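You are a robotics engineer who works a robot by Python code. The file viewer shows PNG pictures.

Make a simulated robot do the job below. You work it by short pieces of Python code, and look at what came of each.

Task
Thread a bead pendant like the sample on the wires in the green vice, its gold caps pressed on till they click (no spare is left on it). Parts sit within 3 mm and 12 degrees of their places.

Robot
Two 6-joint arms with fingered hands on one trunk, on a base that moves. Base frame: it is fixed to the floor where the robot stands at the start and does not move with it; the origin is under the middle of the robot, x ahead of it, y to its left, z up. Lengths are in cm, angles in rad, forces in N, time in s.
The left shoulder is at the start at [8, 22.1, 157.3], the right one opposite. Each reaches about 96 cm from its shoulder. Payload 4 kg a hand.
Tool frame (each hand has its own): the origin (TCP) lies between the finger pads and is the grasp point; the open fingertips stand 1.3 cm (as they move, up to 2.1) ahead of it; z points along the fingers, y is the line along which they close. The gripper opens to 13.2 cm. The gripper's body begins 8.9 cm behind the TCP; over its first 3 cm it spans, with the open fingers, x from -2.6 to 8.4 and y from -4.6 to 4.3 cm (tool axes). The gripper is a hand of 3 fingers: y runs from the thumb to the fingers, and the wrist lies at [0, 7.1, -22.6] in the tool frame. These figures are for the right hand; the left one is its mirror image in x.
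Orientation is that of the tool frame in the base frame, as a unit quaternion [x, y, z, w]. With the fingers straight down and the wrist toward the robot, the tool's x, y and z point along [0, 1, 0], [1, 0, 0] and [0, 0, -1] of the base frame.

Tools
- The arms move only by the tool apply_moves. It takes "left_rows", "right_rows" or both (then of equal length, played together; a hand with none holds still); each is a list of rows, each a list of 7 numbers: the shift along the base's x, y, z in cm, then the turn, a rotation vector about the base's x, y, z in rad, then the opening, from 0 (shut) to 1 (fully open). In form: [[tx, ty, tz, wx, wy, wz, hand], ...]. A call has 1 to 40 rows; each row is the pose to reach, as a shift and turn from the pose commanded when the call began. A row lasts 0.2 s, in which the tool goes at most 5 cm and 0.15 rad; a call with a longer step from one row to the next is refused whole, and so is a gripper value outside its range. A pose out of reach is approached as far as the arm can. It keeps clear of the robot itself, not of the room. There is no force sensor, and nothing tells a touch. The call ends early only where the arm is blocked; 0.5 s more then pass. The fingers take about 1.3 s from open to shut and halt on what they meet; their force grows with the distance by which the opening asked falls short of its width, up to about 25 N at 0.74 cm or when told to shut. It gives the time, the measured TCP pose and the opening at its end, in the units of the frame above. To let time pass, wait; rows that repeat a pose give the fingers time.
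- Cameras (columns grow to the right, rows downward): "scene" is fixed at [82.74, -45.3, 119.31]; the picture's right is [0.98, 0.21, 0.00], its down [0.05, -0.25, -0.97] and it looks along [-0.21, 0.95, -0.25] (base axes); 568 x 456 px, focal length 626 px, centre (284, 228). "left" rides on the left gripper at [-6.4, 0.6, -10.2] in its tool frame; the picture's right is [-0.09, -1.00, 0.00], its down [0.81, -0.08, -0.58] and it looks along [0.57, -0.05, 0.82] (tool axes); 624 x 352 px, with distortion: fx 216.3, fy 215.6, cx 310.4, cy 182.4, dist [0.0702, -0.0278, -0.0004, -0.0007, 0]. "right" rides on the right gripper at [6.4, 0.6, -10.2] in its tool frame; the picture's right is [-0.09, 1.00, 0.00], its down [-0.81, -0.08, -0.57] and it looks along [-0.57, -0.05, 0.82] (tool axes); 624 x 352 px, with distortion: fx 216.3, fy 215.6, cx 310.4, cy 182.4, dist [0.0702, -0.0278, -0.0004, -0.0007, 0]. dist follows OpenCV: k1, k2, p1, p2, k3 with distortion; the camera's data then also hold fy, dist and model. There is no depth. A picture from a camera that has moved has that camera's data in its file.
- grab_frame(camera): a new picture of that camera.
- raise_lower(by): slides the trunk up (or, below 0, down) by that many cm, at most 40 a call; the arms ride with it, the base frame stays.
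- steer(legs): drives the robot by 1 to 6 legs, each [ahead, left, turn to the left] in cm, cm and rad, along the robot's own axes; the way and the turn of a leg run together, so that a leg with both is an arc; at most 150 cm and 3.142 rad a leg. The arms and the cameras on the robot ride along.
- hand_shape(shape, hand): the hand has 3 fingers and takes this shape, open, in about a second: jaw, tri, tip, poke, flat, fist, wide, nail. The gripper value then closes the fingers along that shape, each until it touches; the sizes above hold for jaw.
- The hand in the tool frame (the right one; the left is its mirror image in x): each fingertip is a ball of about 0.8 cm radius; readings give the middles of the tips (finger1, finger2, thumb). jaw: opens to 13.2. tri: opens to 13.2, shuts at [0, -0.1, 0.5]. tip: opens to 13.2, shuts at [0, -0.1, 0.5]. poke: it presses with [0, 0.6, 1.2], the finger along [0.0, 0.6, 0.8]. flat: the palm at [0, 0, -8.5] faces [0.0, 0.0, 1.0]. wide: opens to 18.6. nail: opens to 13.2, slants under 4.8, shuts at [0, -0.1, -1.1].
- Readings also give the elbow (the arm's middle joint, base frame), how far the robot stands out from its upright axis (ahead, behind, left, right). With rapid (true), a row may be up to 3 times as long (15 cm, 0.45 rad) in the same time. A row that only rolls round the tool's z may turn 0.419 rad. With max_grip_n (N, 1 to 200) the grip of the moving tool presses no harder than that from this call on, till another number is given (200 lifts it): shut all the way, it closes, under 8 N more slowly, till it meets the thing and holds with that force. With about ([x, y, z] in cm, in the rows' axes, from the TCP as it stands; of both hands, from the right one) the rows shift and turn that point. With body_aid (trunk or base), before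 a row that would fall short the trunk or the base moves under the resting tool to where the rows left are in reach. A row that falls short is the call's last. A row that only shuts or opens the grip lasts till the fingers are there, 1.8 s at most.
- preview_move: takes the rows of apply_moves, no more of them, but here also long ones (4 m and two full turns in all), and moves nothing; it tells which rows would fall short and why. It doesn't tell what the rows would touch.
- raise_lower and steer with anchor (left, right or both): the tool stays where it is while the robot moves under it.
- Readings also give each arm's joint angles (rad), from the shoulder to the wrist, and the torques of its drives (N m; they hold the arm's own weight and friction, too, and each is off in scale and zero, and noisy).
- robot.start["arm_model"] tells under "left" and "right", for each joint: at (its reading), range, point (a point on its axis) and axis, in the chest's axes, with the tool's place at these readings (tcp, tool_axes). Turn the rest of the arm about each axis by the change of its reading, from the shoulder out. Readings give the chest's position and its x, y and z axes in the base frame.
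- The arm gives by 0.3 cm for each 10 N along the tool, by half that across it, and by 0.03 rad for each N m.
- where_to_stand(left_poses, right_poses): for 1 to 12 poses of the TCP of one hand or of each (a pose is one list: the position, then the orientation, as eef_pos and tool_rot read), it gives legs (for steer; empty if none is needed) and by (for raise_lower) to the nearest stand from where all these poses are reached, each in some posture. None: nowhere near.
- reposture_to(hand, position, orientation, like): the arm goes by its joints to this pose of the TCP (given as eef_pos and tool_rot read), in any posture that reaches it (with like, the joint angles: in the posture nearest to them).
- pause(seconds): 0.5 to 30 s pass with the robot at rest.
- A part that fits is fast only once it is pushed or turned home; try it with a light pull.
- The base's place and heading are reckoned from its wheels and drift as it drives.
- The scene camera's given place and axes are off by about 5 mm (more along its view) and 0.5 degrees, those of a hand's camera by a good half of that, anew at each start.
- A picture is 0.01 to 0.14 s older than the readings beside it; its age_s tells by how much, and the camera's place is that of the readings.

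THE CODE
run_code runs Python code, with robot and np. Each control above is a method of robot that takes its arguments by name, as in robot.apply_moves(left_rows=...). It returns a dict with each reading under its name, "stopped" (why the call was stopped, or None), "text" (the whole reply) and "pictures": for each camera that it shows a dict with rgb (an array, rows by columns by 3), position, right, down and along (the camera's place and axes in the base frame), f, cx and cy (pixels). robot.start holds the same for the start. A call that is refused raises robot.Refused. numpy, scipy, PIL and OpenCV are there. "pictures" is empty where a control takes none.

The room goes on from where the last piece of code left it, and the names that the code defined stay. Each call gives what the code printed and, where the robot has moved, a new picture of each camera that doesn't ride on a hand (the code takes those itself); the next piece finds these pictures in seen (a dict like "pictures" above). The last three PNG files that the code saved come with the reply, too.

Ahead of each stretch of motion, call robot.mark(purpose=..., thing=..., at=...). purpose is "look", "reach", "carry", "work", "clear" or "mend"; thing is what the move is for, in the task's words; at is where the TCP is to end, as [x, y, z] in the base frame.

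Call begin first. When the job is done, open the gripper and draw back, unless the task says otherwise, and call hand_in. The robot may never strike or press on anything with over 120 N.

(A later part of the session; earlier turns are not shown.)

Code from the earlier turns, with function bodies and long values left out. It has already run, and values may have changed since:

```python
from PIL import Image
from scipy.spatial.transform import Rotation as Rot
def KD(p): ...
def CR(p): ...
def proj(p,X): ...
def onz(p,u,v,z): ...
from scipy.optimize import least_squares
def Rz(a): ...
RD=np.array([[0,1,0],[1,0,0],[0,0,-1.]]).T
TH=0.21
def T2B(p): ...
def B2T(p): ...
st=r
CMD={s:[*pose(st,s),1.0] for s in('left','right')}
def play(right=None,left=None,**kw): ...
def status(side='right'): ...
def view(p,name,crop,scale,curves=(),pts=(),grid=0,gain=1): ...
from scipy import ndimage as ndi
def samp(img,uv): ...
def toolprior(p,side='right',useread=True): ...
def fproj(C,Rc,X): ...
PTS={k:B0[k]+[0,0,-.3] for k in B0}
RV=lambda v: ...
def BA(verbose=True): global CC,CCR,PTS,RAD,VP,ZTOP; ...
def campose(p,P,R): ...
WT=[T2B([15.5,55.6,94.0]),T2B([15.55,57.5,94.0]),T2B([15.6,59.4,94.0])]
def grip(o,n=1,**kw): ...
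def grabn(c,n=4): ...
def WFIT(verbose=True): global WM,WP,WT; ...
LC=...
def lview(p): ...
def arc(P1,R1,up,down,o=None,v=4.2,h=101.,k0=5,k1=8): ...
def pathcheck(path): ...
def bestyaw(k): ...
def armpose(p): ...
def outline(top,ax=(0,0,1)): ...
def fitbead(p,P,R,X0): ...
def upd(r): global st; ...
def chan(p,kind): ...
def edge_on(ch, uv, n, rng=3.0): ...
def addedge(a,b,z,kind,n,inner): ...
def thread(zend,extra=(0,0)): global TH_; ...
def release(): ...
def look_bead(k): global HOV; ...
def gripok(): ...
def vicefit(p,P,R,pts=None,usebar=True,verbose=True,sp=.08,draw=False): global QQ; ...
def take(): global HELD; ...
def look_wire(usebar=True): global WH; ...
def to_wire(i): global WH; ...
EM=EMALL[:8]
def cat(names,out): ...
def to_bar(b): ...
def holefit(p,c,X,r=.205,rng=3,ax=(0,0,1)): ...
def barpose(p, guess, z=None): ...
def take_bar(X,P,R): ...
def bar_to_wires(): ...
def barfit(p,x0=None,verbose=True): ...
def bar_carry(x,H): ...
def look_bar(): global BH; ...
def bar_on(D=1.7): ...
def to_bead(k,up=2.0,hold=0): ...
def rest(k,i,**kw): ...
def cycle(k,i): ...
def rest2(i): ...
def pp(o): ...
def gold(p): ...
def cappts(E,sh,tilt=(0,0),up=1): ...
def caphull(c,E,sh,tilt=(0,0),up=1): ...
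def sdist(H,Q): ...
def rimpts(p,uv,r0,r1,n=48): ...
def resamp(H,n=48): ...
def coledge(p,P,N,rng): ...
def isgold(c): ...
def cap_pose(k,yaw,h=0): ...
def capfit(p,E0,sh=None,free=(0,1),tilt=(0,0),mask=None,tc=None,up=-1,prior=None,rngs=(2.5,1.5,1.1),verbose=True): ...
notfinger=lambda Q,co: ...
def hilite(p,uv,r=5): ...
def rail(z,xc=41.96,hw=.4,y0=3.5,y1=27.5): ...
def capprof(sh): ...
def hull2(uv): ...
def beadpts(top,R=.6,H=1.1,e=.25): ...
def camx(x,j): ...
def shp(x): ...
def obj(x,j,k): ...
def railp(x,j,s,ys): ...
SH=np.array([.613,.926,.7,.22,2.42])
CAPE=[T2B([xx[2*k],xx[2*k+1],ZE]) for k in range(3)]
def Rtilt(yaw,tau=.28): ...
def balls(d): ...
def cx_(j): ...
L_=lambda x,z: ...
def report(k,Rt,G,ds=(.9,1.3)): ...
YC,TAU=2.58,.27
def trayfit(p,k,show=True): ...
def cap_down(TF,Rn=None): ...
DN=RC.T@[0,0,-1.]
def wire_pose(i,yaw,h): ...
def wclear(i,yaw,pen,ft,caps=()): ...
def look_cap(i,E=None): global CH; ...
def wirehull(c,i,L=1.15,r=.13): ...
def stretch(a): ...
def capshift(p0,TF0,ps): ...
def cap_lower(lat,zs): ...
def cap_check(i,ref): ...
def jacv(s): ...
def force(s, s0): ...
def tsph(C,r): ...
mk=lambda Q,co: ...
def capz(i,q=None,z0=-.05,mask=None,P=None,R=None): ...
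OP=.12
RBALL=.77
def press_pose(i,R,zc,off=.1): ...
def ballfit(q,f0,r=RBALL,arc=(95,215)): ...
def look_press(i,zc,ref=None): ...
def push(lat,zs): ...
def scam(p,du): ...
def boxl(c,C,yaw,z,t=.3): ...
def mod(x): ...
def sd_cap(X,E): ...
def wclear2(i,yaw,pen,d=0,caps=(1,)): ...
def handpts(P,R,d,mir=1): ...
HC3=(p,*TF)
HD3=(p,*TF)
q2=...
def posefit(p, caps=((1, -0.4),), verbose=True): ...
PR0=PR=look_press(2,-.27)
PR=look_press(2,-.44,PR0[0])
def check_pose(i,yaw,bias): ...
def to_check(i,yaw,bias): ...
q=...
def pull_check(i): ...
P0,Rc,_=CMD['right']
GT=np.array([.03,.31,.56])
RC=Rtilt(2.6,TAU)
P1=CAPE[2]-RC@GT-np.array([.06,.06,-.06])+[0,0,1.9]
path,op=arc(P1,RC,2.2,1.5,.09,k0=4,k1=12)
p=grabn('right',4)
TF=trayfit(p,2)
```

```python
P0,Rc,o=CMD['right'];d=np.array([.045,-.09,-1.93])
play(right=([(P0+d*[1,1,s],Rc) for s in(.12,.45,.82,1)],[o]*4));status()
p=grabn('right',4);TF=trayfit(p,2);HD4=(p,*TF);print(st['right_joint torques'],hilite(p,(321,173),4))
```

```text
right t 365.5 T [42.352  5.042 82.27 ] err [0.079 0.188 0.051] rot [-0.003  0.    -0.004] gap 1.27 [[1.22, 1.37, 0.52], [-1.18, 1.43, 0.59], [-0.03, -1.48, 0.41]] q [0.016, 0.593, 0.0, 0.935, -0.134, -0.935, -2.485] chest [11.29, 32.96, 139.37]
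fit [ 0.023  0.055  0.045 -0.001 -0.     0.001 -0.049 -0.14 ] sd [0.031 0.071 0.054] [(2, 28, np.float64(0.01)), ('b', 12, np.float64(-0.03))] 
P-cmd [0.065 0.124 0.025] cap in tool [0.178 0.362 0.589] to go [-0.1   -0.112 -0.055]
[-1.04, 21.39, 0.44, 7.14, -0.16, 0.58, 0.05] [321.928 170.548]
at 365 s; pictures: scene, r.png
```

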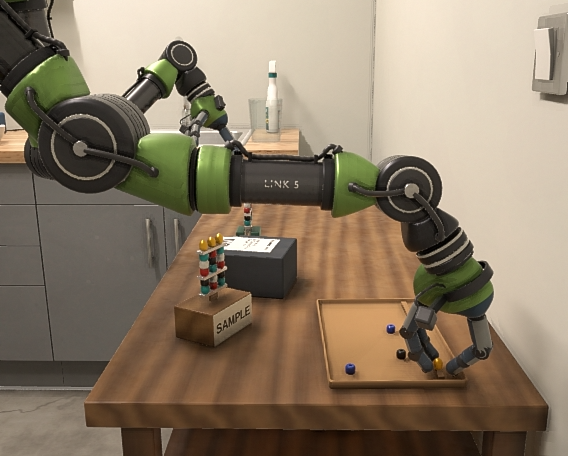

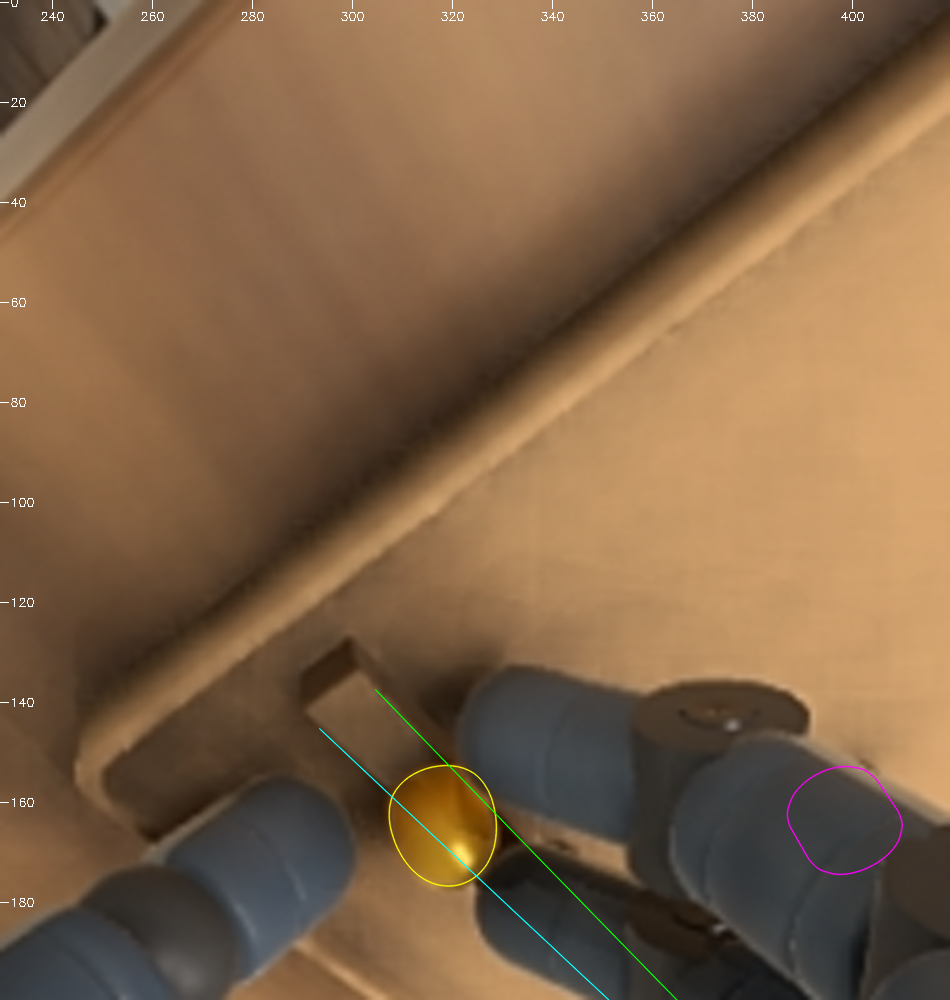

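```python
c4=campose(*HD4[:3]);c3=campose(*HD3[:3])
print([ (k,B2T(v).round(2)) for k,v in PTS.items() if k in((0,0),(2,3),(2,1))])
a=view(c3,None,(150,0,624,260),2.4,pts=[proj(c3,PTS[(0,0)])],grid=50);b=view(c4,None,(150,0,624,260),2.4,pts=[proj(c4,PTS[(0,0)])],grid=50)
Image.fromarray(np.vstack([a,b])).save('r.png')
```

```text
[((0, 0), array([31.02,  5.59, 81.67])), ((2, 1), array([38.16,  9.43, 81.67])), ((2, 3), array([38.16, 17.54, 81.67]))]
at 365 s; pictures: r.png
```

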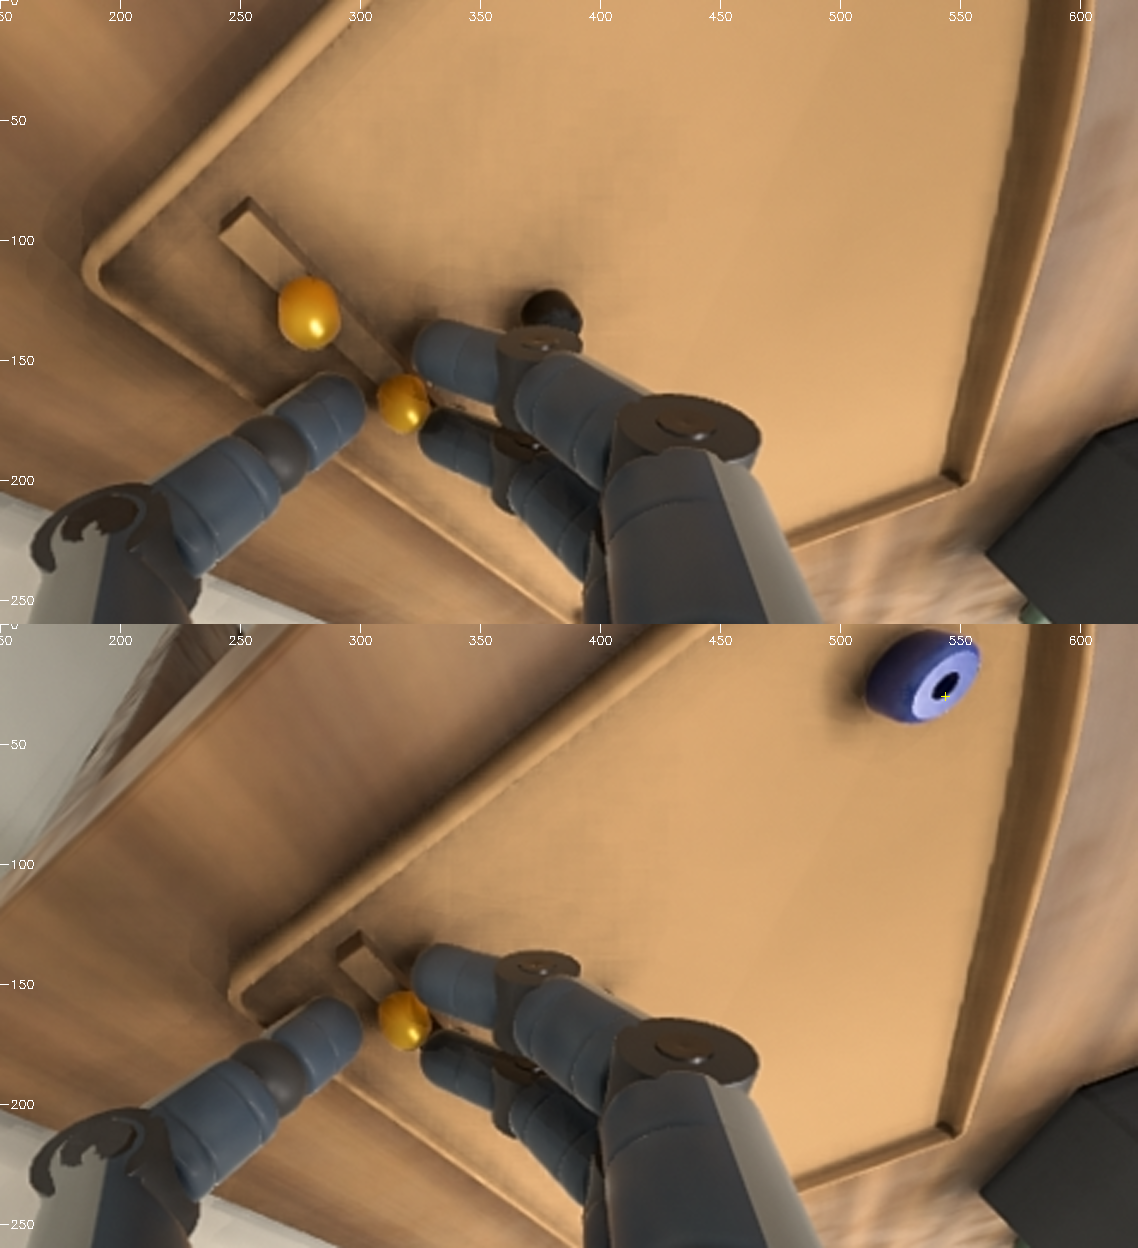

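```python
def matchpose(cref,p,P,R,segs,z=81.25):
    # profiles across edges lying at height z, taken in a well known view and sought in the new one
    g0=cref['rgb'].astype(float).mean(2)/255;g1=p['rgb'].astype(float).mean(2)/255;g0,g1=[ndi.gaussian_filter(g,.6) for g in(g0,g1)];X=[];Nn=[];ID=[]
    for j,(a,b,n) in enumerate(segs):
        A,B=T2B([*a,z]),T2B([*b,z]);t=(B-A)/np.linalg.norm(B-A)
        for s in np.linspace(0,1,n): X.append(A+(B-A)*s);Nn.append([t[1],-t[0],0]);ID.append(j)
    X,Nn,ID=map(np.array,(X,Nn,ID));u=np.arange(-.2,.201,.02);sh=np.arange(-.25,.251,.005);y=np.zeros(6)
    prof=lambda g,C,Rc,x,n,uu:samp(g,fproj(C,Rc,x+uu[:,None]*n))
    for it in range(2):
        Rt=RV(y[3:])@R;C=P+y[:3]+Rt@CC;Q=[];ok=[]
        for x,n in zip(X,Nn):
            r0=np.gradient(prof(g0,cref['position'],CR(cref).T,x,n,u));sc=[np.corrcoef(r0,np.gradient(prof(g1,C,Rt@CCR,x,n,u+s)))[0,1] for s in sh];k=int(np.nanargmax(sc));Q.append(fproj(C,Rt@CCR,x+sh[k]*n)[0]);ok.append(sc[k]>.9 and 0<k<len(sh)-1)
        Q,ok=np.array(Q),np.array(ok)
        def f(y):
            Rt=RV(y[3:])@R;C=P+y[:3]+Rt@CC;uv=fproj(C,Rt@CCR,X);T=fproj(C,Rt@CCR,X+.05*np.cross(Nn,[0,0,1]))-uv;N=np.c_[T[:,1],-T[:,0]]/np.linalg.norm(T,axis=1)[:,None]
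            return np.r_[y/np.r_[[.15]*3,[.002]*3],(((Q-uv)*N).sum(1)/.45)[ok]]
        r=least_squares(f,y,loss='soft_l1',x_scale='jac');y=r.x
    print('match',y,'sd',np.sqrt(np.diag(np.linalg.inv(r.jac.T@r.jac)))[:3],{int(j):(int((ID[ok]==j).sum()),round(float(np.median(r.fun[6:][ID[ok]==j]))*.45,2)) for j in set(ID[ok])})
    return P+y[:3],RV(y[3:])@R,Q[ok]
for u in((597,40),(572,140),(245,93),(225,153),(240,52),(330,216)): print(u,B2T(onz(c3,*u,81.25)))
```

```text
(597, 40) [28.266 11.493 81.25 ]
(572, 140) [28.17  19.112 81.25 ]
(245, 93) [42.046  3.281 81.25 ]
(225, 153) [45.272  4.82  81.25 ]
(240, 52) [41.014  2.131 81.25 ]
(330, 216) [44.545 14.456 81.25 ]
at 365 s; pictures: none, as the robot has not moved
```

```python
SEG=[((28.2,10.2),(28.1,24),12),((41.7,3.3),(42.3,3.3),4),((37.2,2.15),(43.8,2.15),10),((44.8,2.9),(44.8,3.6),3),((44.75,13),(44.7,20),6),((42.36,3.5),(42.36,4.2),3),((41.58,3.5),(41.58,4.2),3)]
p=HD4[0];P,R=toolprior(p);R=Rot.from_matrix([R,RV([-.003,0,.001])@CMD['right'][1]]).mean().as_matrix()
Pm,Rm,Qm=matchpose(c3,p,P,R,SEG);c=campose(p,Pm,Rm)
x,Q=capfit(p,CAPE[2],tc=c,up=1,mask=notfinger);print('P-cmd',Pm-CMD['right'][0],'cap moved',x[:3]-CAPE[2],'cap in tool',Rm.T@(x[:3]-Pm),'to go',x[:3]-Rm@GT-Pm)
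# check of the method on the hover view of the second cap
Pk,Rk,_=matchpose(c3,HC3[0],HC3[1],HC3[2],SEG)
view(p,'r.png',(230,60,620,260),3,[caphull(c,x[:3],SH)],pts=list(Qm));TF=(Pm,Rm,x[:3])
```

```text
match [ 0.053  0.165 -0.08   0.001  0.    -0.001] sd [0.012 0.022 0.023] {0: (12, -0.0), 1: (3, 0.02), 3: (2, 0.39), 4: (6, -0.08), 5: (3, -0.07), 6: (2, -0.07)}
cap [85.733 27.922 81.684  0.     0.   ] n 42 res mean/rms -0.02 0.45
P-cmd [ 0.081  0.287 -0.007] cap moved [-0.042 -0.015  0.   ] cap in tool [0.21  0.363 0.548] to go [-0.109 -0.152 -0.023]
match [ 0.001 -0.009  0.019  0.    -0.    -0.   ] sd [0.015 0.008 0.02 ] {0: (12, -0.02), 1: (4, -0.08), 2: (7, -0.02), 3: (3, -0.18), 4: (6, 0.03), 5: (3, 0.07), 6: (3, 0.17)}
at 365 s; pictures: r.png
```

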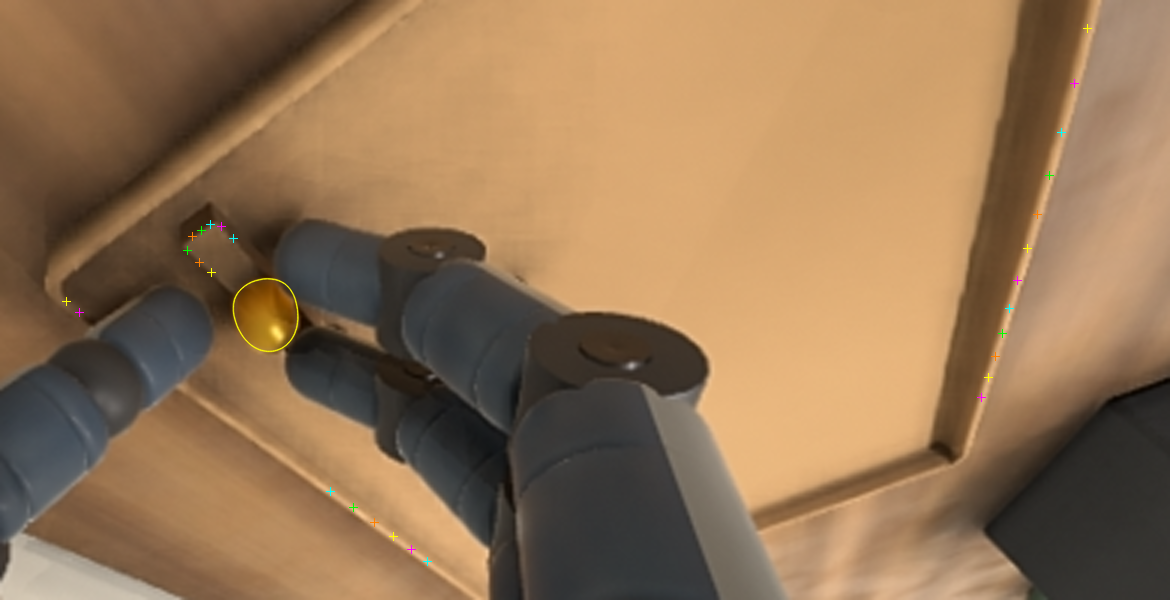

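```python
P0,Rc,o=CMD['right'];d=np.array([-.11,-.155,0])
play(right=([(P0+d,Rc)],[o]))
p=grabn('right',4);Pm,Rm,Qm=matchpose(c3,p,Pm+d,Rm,SEG);x,Q=capfit(p,TF[2],tc=campose(p,Pm,Rm),up=1,mask=notfinger);e=Rm.T@(x[:3]-Pm);HD4=(p,Pm,Rm,x[:3]);print('cap in tool',e,'to go',x[:3]-Rm@GT-Pm)
def close_lift(p):
    global q,q2
    grip(0,max_grip_n=1.6);status();q=grabn('right',4);P0,Rc,_=CMD['right']
    robot.mark(purpose='carry',thing='gold cap',at=list(map(float,WT[0]+[0,0,1.3])))
    play(right=([(P0+[0,0,z],Rc) for z in(.12,.3)],[0]*2));status();q2=grabn('right',4)
    for z in(p,q,q2): print(hilite(z,(321,172),4),matchpose(c3,z,Pm+[0,0,.3*(z is q2)],Rm,SEG)[0]-Pm)
    Image.fromarray(np.hstack([view(z,None,(285,125,345,195),9,grid=10,gain=1.4) for z in(p,q,q2)])).save('r.png')
if np.abs(e-GT).max()<.08: close_lift(p)
```

```text
match [-0.068  0.008 -0.026 -0.     0.    -0.   ] sd [0.013 0.028 0.022] {0: (12, -0.01), 1: (2, -0.27), 2: (1, 1.14), 3: (1, 0.03), 4: (6, 0.01), 5: (3, 0.02), 6: (2, -0.06)}
cap [85.738 27.95  81.684  0.     0.   ] n 48 res mean/rms -0.03 0.48
cap in tool [-0.017  0.248  0.56 ] to go [0.074 0.023 0.003]
right t 367.0 T [42.133  4.833 82.32 ] err [0.019 0.093 0.101] rot [-0.003  0.    -0.004] gap 0.1 [[1.2, 0.78, 0.41], [-1.21, 0.91, 0.64], [-0.02, -1.08, 0.39]] q [0.017, 0.586, 0.0, 0.948, -0.133, -0.941, -2.489] chest [11.27, 32.96, 139.37]
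right t 368.1 T [42.179  4.854 82.56 ] err [0.059 0.123 0.041] rot [-0.003  0.    -0.004] gap 0.17 [[1.2, 0.78, 0.41], [-1.21, 0.91, 0.64], [0.01, -1.0, 0.46]] q [0.017, 0.585, 0.0, 0.958, -0.133, -0.949, -2.491] chest [11.28, 32.96, 139.37]
match [ 0.     0.003 -0.001 -0.     0.    -0.   ] sd [0.013 0.028 0.022] {0: (12, 0.02), 1: (2, -0.27), 2: (1, 1.09), 3: (1, 0.08), 4: (6, -0.0), 5: (3, 0.01), 6: (2, -0.07)}
[320.194 173.547] [ 0.     0.003 -0.001]
match [ 0.01 -0.01  0.06  0.    0.   -0.  ] sd [0.015 0.026 0.022] {0: (12, 0.01), 1: (3, -0.38), 2: (2, 0.77), 3: (2, 0.21), 4: (6, -0.03), 5: (3, -0.01)}
[319.581 171.555] [ 0.01 -0.01  0.06]
match [ 0.034 -0.034  0.02   0.     0.    -0.   ] sd [0.014 0.021 0.022] {0: (12, -0.0), 1: (4, -0.08), 3: (2, 0.12), 4: (6, -0.0), 5: (3, 0.16), 6: (2, -0.34)}
[320.05  171.497] [ 0.034 -0.034  0.32 ]
at 368 s; pictures: scene, r.png
```

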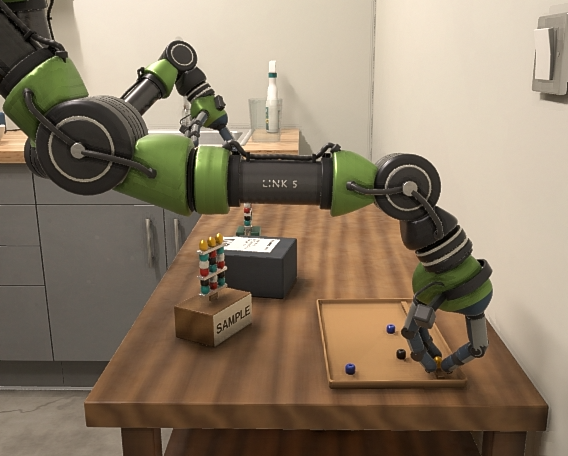

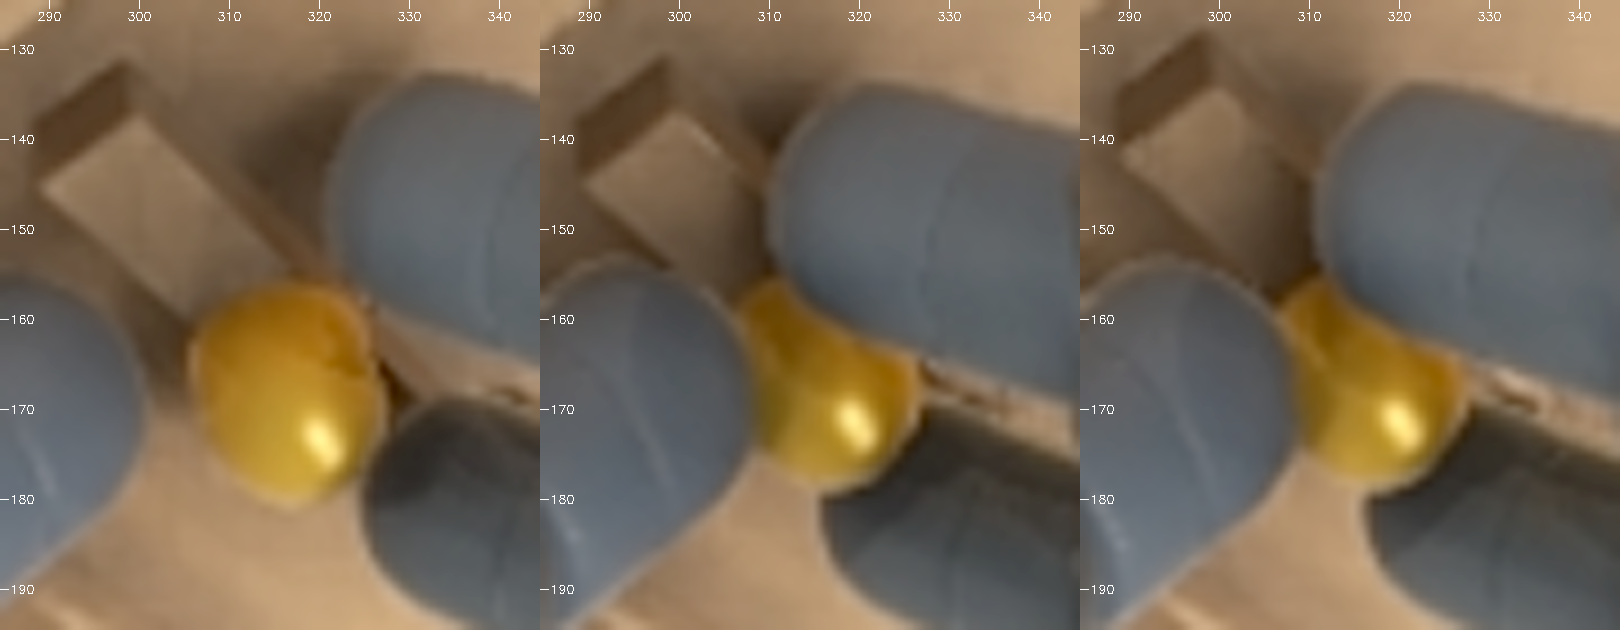

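```python
ET=np.array([.085,.245,.61]);BT=ET+.42*DN
P1,R1=wire_pose(0,3.55,.7)
path,op=arc(P1,R1,2,1.8,0,v=3.6,h=102,k0=13,k1=4.5);pc=pathcheck(path);print(len(op),pc)
if float(pc.split()[2][:-1])>.1:
    play(right=(path,op));status();look_cap(0)
    view(CH[1],'s.png',(180,0,460,220),4,pts=list(QQ));
```

```text
29 joint margin 0.37, forearm-sample 16.0, box 9.2
right t 375.0 T [15.674 55.359 95.58 ] err [-0.047 -0.023 -0.109] rot [ 0.002 -0.005 -0.004] gap 0.17 [[1.2, 0.78, 0.41], [-1.21, 0.91, 0.64], [0.01, -1.0, 0.46]] q [-0.901, 0.602, 0.0, 1.311, -0.094, -1.312, -2.569] chest [11.27, 33.19, 139.34]
fit [-0.015  0.044  0.082  0.001 -0.    -0.001] n 46 edge res {0: -0.04, 1: -0.2, 2: 0.5, 3: 0.58, 4: -1.52, 5: -0.01, 6: 0.09} []
P-cmd [-0.059  0.012 -0.016] hilite [320.117 173.91 ] tip - cap waist (table axes) [ 0.093  0.017 -1.073] [[1.2, 0.78, 0.41], [-1.21, 0.91, 0.64], [0.01, -1.0, 0.46]]
at 375 s; pictures: scene, r.png, s.png
```

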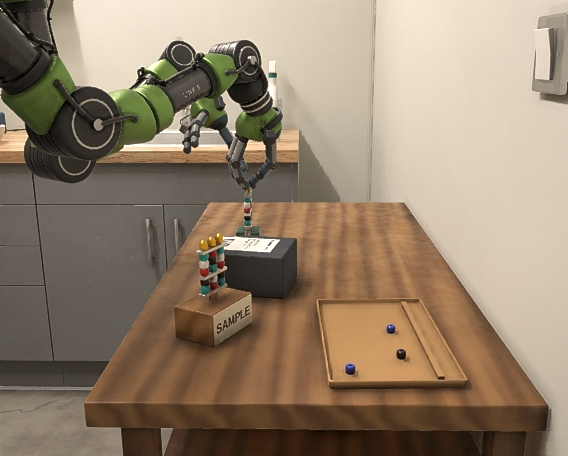

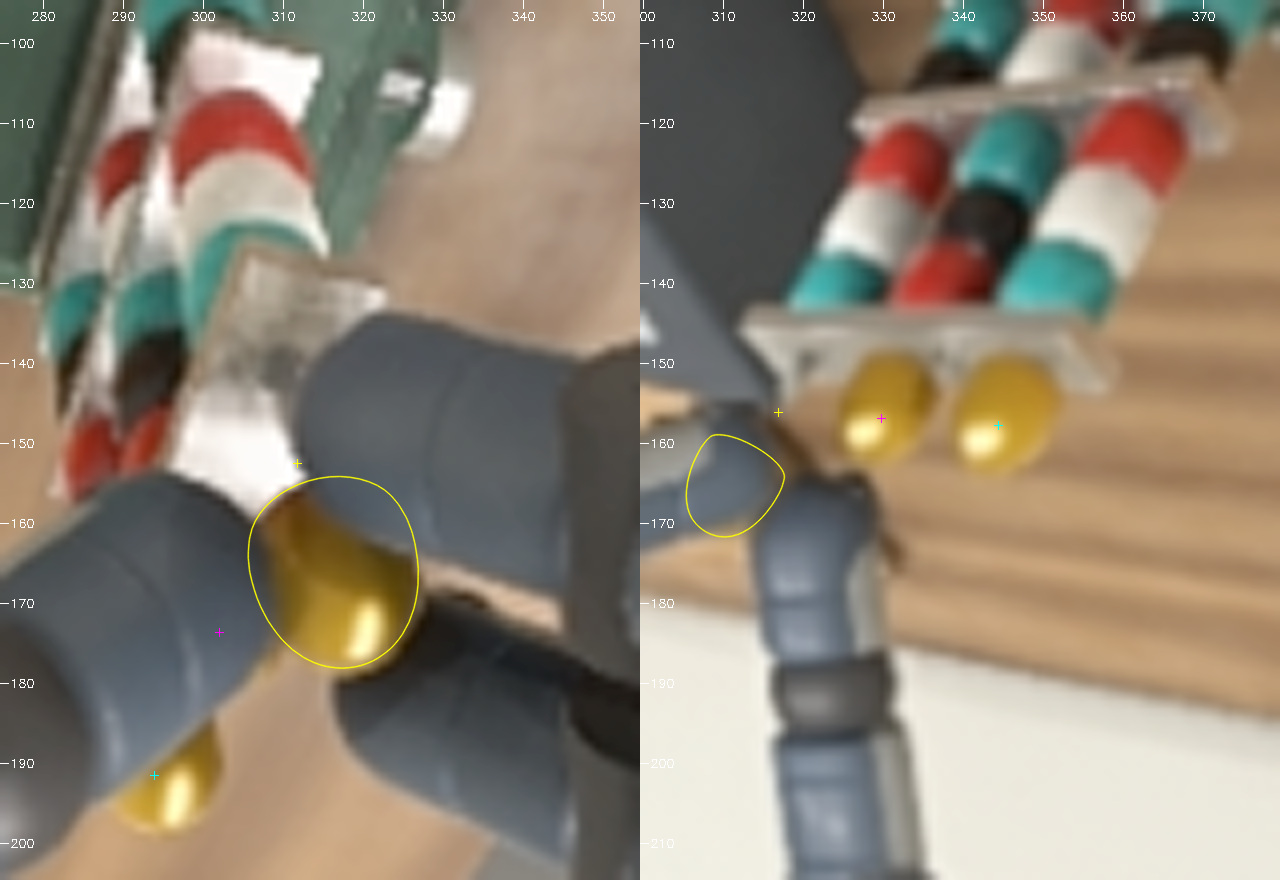

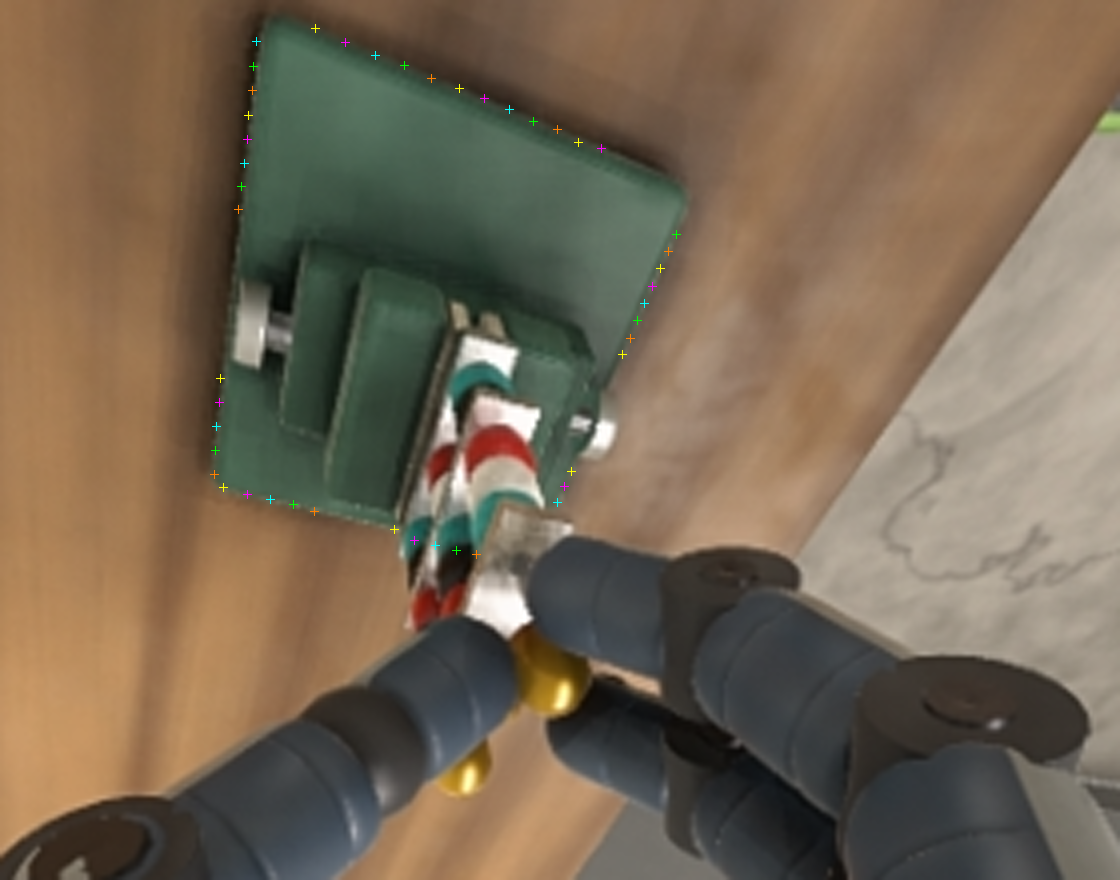

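```python
EM0=list(EM)
def vfit(p,verbose=True):
    global EM
    P,R=toolprior(p);c=campose(p,P,R)
    H_=hull2(proj(c,[WT[1]+Rz(WM[3])@[a*.62,b*2.85,0]+[0,0,z] for a in(-1,1) for b in(-1,1) for z in(.3,-7.5)]))
    EM=[(k,X[sdist(H_,proj(c,X).reshape(-1,2))>3.5],u,o) for k,X,u,o in EM0 if k=='g'];EM=[e for e in EM if len(e[1])>1]
    try: return vicefit(p,P,R,usebar=False,verbose=verbose)
    finally: EM=list(EM0)
p=grabn('right',10);P,R=vfit(p);c=campose(p,P,R);REF=p
x,Q=capfit(p,WT[2]-[0,0,.4],tc=c,up=1,mask=lambda Q,co:(co[:,0]>co[:,2]*1.2)&(Q[:,1]>186),verbose=False);print('far cap off',Rz(-TH)@(x[:3]-WT[2]),len(Q),'miss',Rz(-TH)@(WT[0]-(P+R@ET)))
a=view(p,None,(280,120,335,205),11,[caphull(c,WT[2]-[0,0,.4],SH),wirehull(c,0,.95),caphull(c,P+R@ET,SH),*boxl(c,WT[1],WM[3],-.95,.27)],grid=10,gain=1.2)
b=stretch(view(p,None,(296,130,322,162),28,grid=5));Image.fromarray(np.hstack([a[:896],b])).save('r.png')
view(grabn('scene',12),'s.png',(233,170,263,210),20,grid=5,gain=1.3);
```

```text
fit [-0.004  0.03   0.139  0.001 -0.    -0.002] n 38 edge res {0: 0.2, 1: -0.23, 2: 0.41, 3: 0.42, 4: -0.09} []
far cap off [-0.042 -0.075 -0.4  ] 17 miss [ 0.085  0.032 -1.131]
at 375 s; pictures: r.png, s.png
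```

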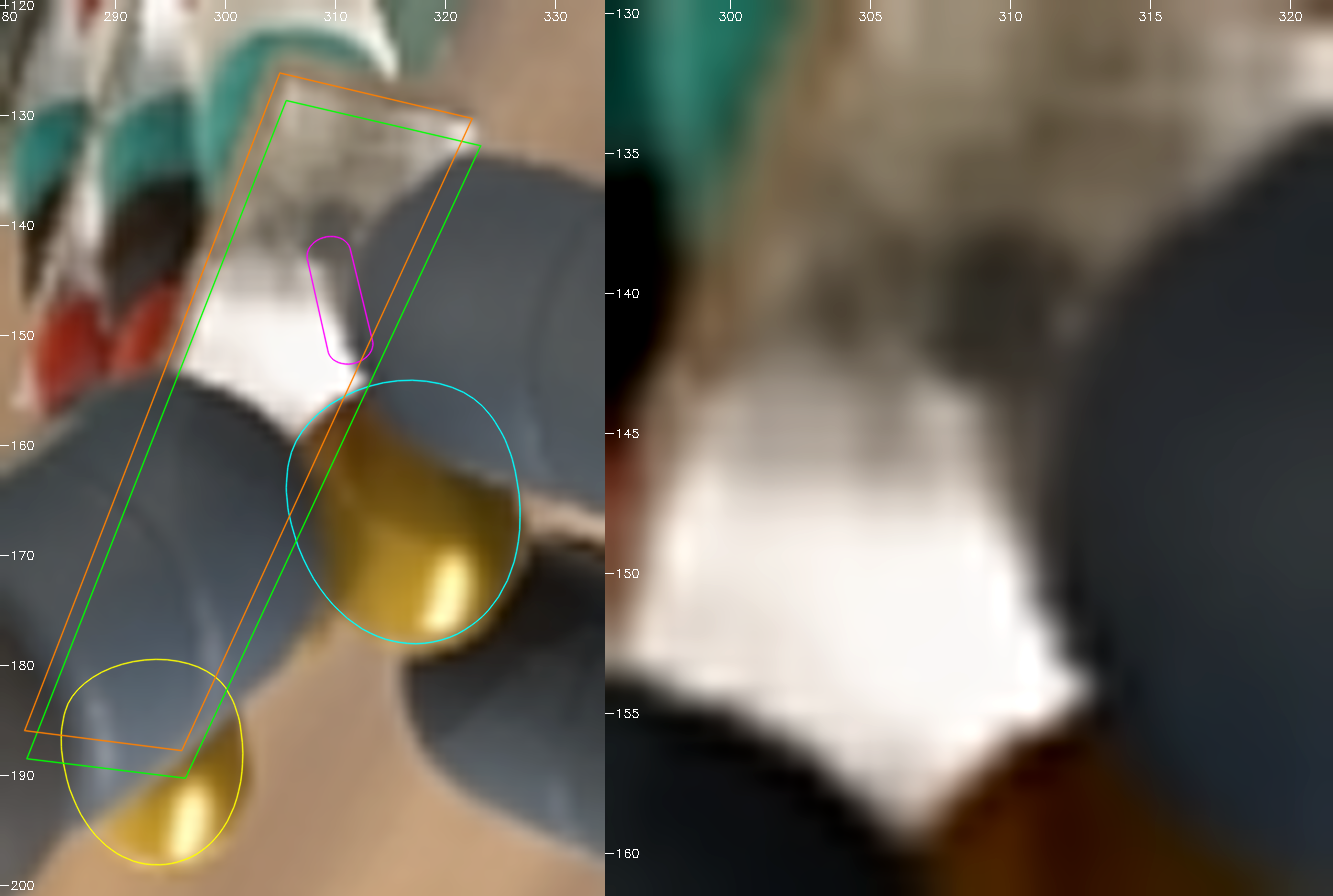

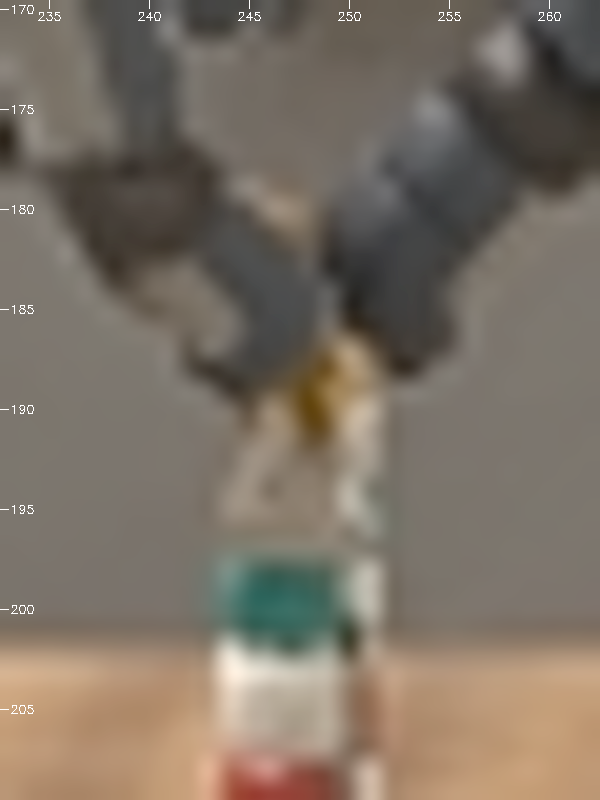

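```python
cap_lower((.07,.015),(.12,.35,.52))
p=grabn('right',4);P,R=vfit(p);m=Rz(-TH)@(WT[0]-(P+R@ET))+[-.012,-.015,0];print('miss',m,'P-cmd',P-CMD['right'][0])
if np.hypot(*m[:2])<.13:
    D=-m[2]-.14;cap_lower(m[:2]*.7,(D*.3,D*.7,D))
    q=grabn('right',4);P,R=vfit(q);print('hilite',hilite(REF,(320,174),4),hilite(q,(320,174),4),'tip - waist',Rz(-TH)@(WT[0]-(P+R@ET)),'P-cmd',P-CMD['right'][0],st['right_fingertips'],force(st,REF['st'])[0])
    Image.fromarray(np.hstack([view(z,None,(285,120,345,205),9,grid=10,gain=1.3) for z in(REF,q)]+[view(grabn('left',3),None,(295,120,355,205),9,grid=10)])).save('r.png')
```

```text
fit [-0.049 -0.086  0.066  0.     0.    -0.002] n 38 edge res {0: 0.19, 1: -0.31, 2: 0.18, 3: 0.3, 4: -0.1} []
miss [-0.036  0.022 -0.637] P-cmd [-0.006 -0.013  0.068]
fit [-0.087 -0.006  0.044  0.001  0.    -0.002] n 38 edge res {0: 0.2, 1: -0.5, 2: 0.3, 3: 0.39, 4: -0.16} []
hilite [320.151 173.955] [320.238 174.018] tip - waist [-0.029  0.047 -0.119] P-cmd [ 0.029 -0.032  0.048] [[1.2, 0.78, 0.41], [-1.21, 0.91, 0.64], [0.01, -1.0, 0.46]] [-0.848 -1.504  1.932]
at 377 s; pictures: scene, r.png
```

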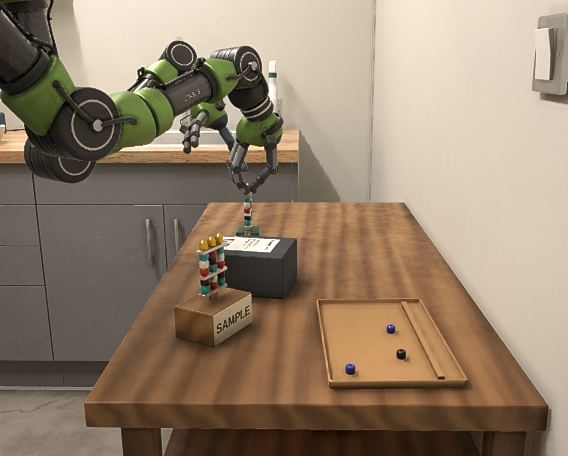

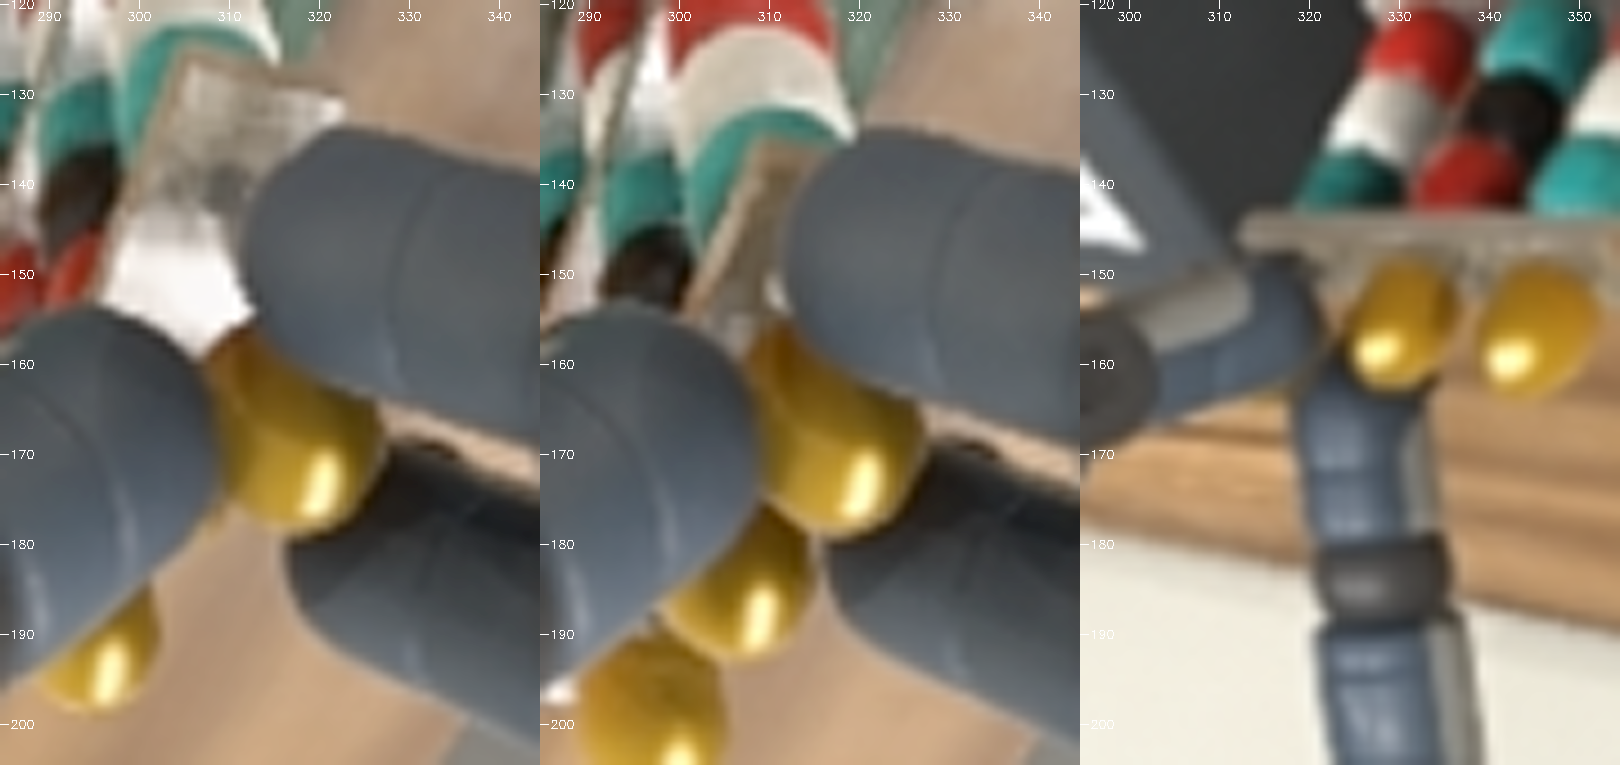

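```python
grip(.05)
q=grabn('right',4);P,R=vfit(q);_,c,H_,Q,z=capz(0,q,-.25,P=P,R=R);print(Rz(-TH)@(WT[0]-(P+R@ET)),st['right_fingertips'])
Image.fromarray(np.hstack([view(q,None,(280,120,345,205),9,[H_],grid=10,gain=1.4),view(lview(grabn('left',3)),None,(295,120,360,205),9,[caphull(LC,WT[0]+[0,0,z],SH)],grid=10)])).save('r.png')
# room for the other two fingers while the low one presses
Rc=CMD['right'][1];Pp=press_pose(0,Rc,-.42,0)+[0,0,.1]
for n,f,dv in(('A',[-1.2,1.59,.5],[0,1.85,-1.7]),('T',[0,-1.68,.42],[0,-1.9,-1.9])):
    X=Pp+(np.array(f)+np.linspace(0,1,10)[:,None]*dv)@Rc.T;print(n,Rz(-TH)@(X[0]-WT[0]),[(sd_cap(X,WT[j]-[0,0,.4]).min()-1.05).round(2) for j in(1,2)])
```

```text
fit [-0.09  -0.003  0.029  0.001  0.    -0.003] n 38 edge res {0: 0.2, 1: -0.46, 2: 0.29, 3: 0.31, 4: -0.19} []
t 377.6 waist above tip -0.261 rms 0.73 38
[-0.028  0.038 -0.079] [[1.22, 1.13, 0.52], [-1.18, 1.07, 0.5], [-0.03, -1.2, 0.35]]
A [-0.878  2.122  1.921] [np.float64(0.56), np.float64(1.15)]
T [2.539 2.364 1.285] [np.float64(1.26), np.float64(1.52)]
at 378 s; pictures: scene, r.png
```

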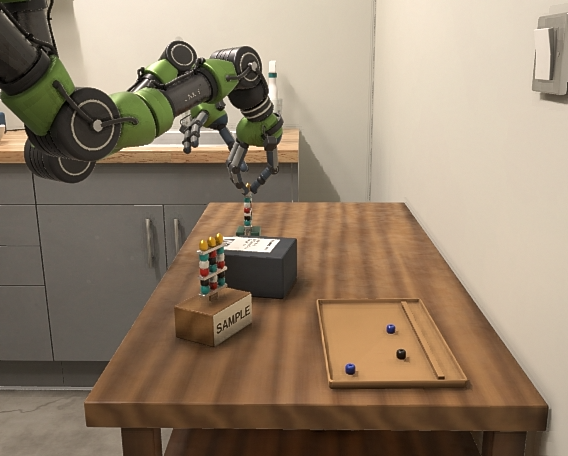

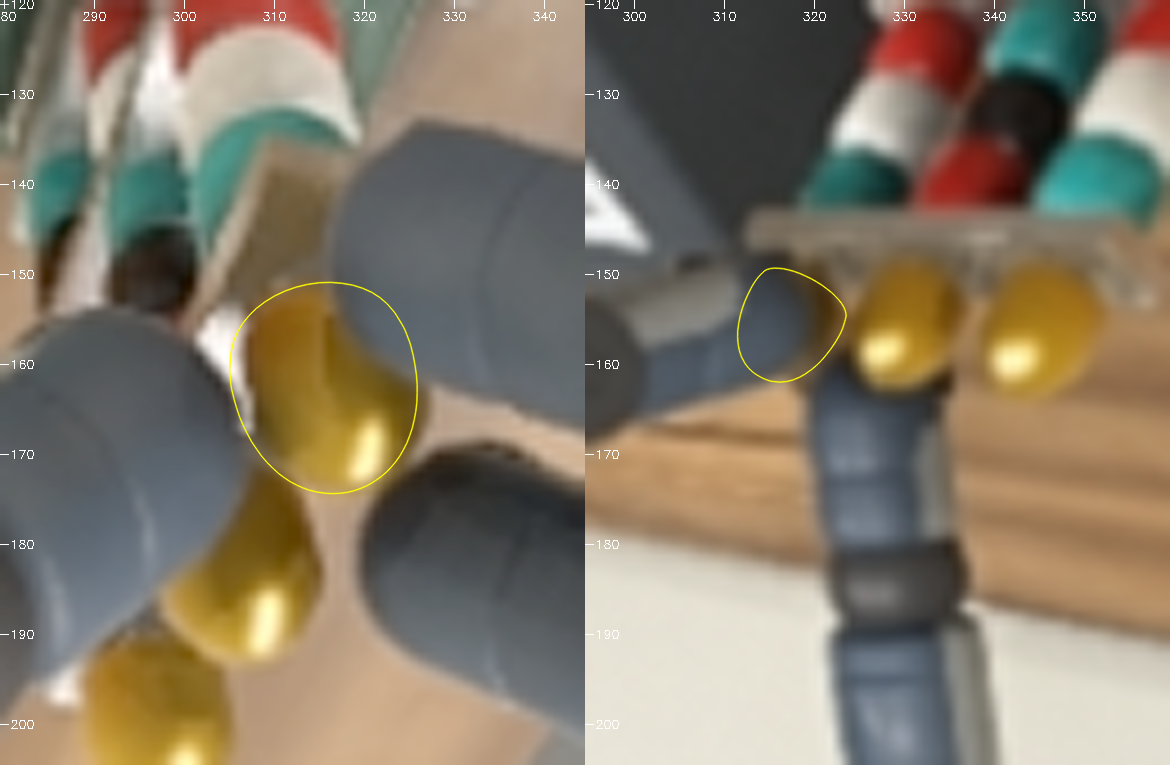

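```python
P0,Rc,_=CMD['right'];bias=P-P0;P1=press_pose(0,Rc,-.27,.03)+[0,0,.35]-bias;d=P1-P0;print(d,bias)
robot.mark(purpose='work',thing='gold cap',at=list(map(float,P1-[0,0,1.3])))
path=[(P0+np.r_[d[:2]*s,z],Rc) for s,z in((0,.2),(0,.9),(.05,1.7),(.4,d[2]+.35),(.85,d[2]+.25),(1,d[2]))]
play(right=(path,[.09,OP,OP,OP,OP,OP]),max_grip_n=200);status()
_vf=vicefit
def look_press(i,zc,ref=None):
    q=grabn('right',4);P,R=vfit(q,False);c=campose(q,P,R);mk=lambda Q,co:co[:,0]>co[:,2]*.98
    b=ballfit(q,np.r_[q['st']['right_fingertips'][0][:2],.5]);_,_,H_,Q,z=capz(i,q,zc,mask=mk,P=P,R=R);x,_=capfit(q,WT[i]+[0,0,zc],tc=c,up=1,mask=mk,verbose=False)
    print('ball in tool',b,q['st']['right_fingertips'][0],'ball - tip (table)',Rz(-TH)@(P+R@b-WT[i]),'cap seen at',Rz(-TH)@(x[:3]-WT[i]),'P-cmd',P-CMD['right'][0],'F',None if ref is None else force(q['st'],ref['st'])[0])
    l=grabn('left',3);u=H_.mean(0)
    Image.fromarray(np.hstack([view(q,None,(u[0]-35,u[1]-35,u[0]+35,u[1]+50),9,[H_,tsph(b,RBALL)],grid=10,gain=1.4),view(lview(l),None,(290,120,360,205),9,[caphull(LC,WT[i]+[0,0,z],SH)],grid=10,gain=1.2)])).save('r.png')
    return q,P,R,b,z,l
PR0=PR=look_press(0,-.28)
view(grabn('scene',12),'s.png',(233,170,263,210),20,grid=5,gain=1.3);
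```

```text
[0.396 1.681 1.659] [ 0.026 -0.024  0.007]
right t 379.1 T [16.681 57.107 96.3  ] err [ 0.139  0.177 -0.03 ] rot [ 0.001 -0.004 -0.004] gap 1.58 [[1.19, 1.49, 0.46], [-1.21, 1.56, 0.49], [0.07, -1.69, 0.35]] q [-0.906, 0.658, 0.0, 1.232, -0.098, -1.292, -2.562] chest [11.28, 33.21, 139.34]
t 379.1 waist above tip -0.244 rms 0.62 40
ball in tool [1.119 1.534 0.5  ] [1.19, 1.49, 0.46] ball - tip (table) [-0.055  0.076  1.76 ] cap seen at [-0.037  0.004 -0.28 ] P-cmd [-0.035 -0.012 -0.009] F None
at 379 s; pictures: scene, r.png, s.png
```

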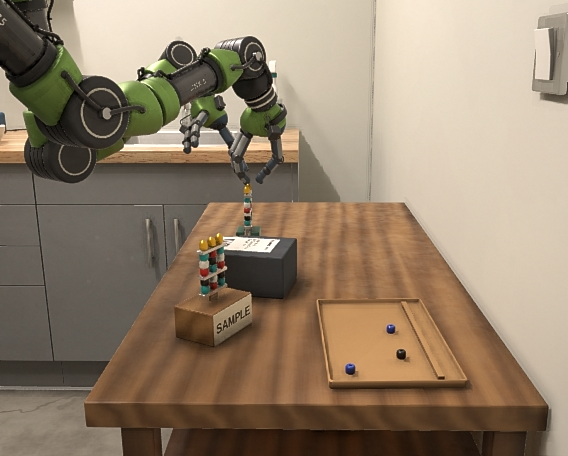

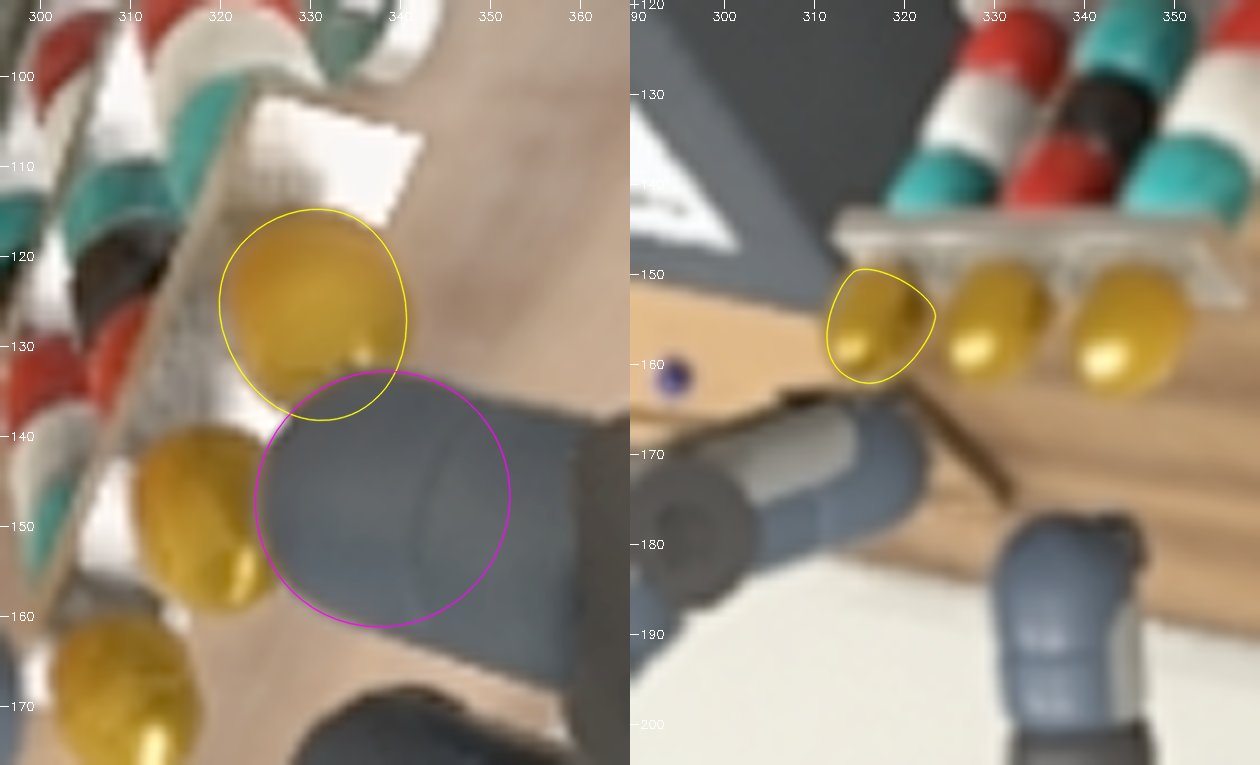

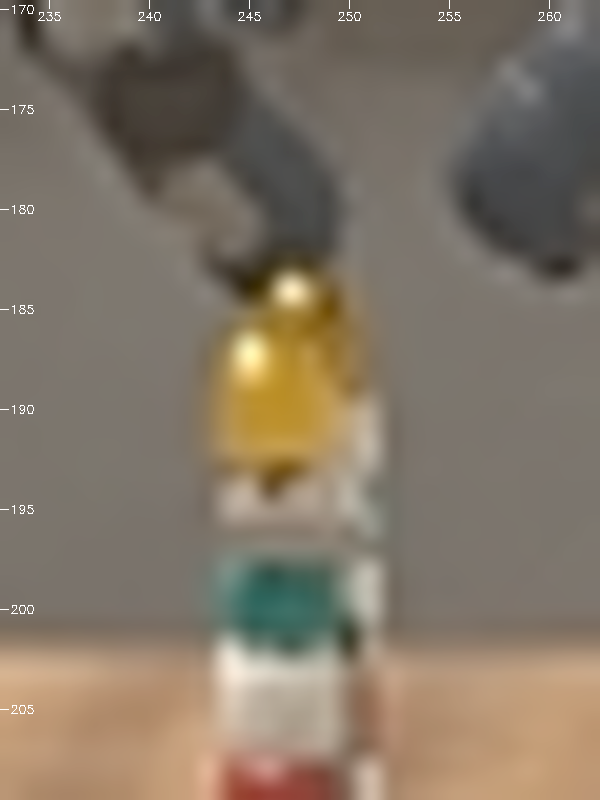

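```python
push((.055,-.04),(.15,.38,.6))
PR=look_press(0,-.3,PR0[0])
```

```text
t 380.0 waist above tip -0.312 rms 0.44 38
ball in tool [1.089 1.485 0.5  ] [1.16, 1.52, 0.4] ball - tip (table) [0.009 0.125 1.523] cap seen at [ 0.004 -0.002 -0.3  ] P-cmd [-0.067  0.022  0.359] F [-0.585 -0.122  5.552]
at 380 s; pictures: scene, r.png
```

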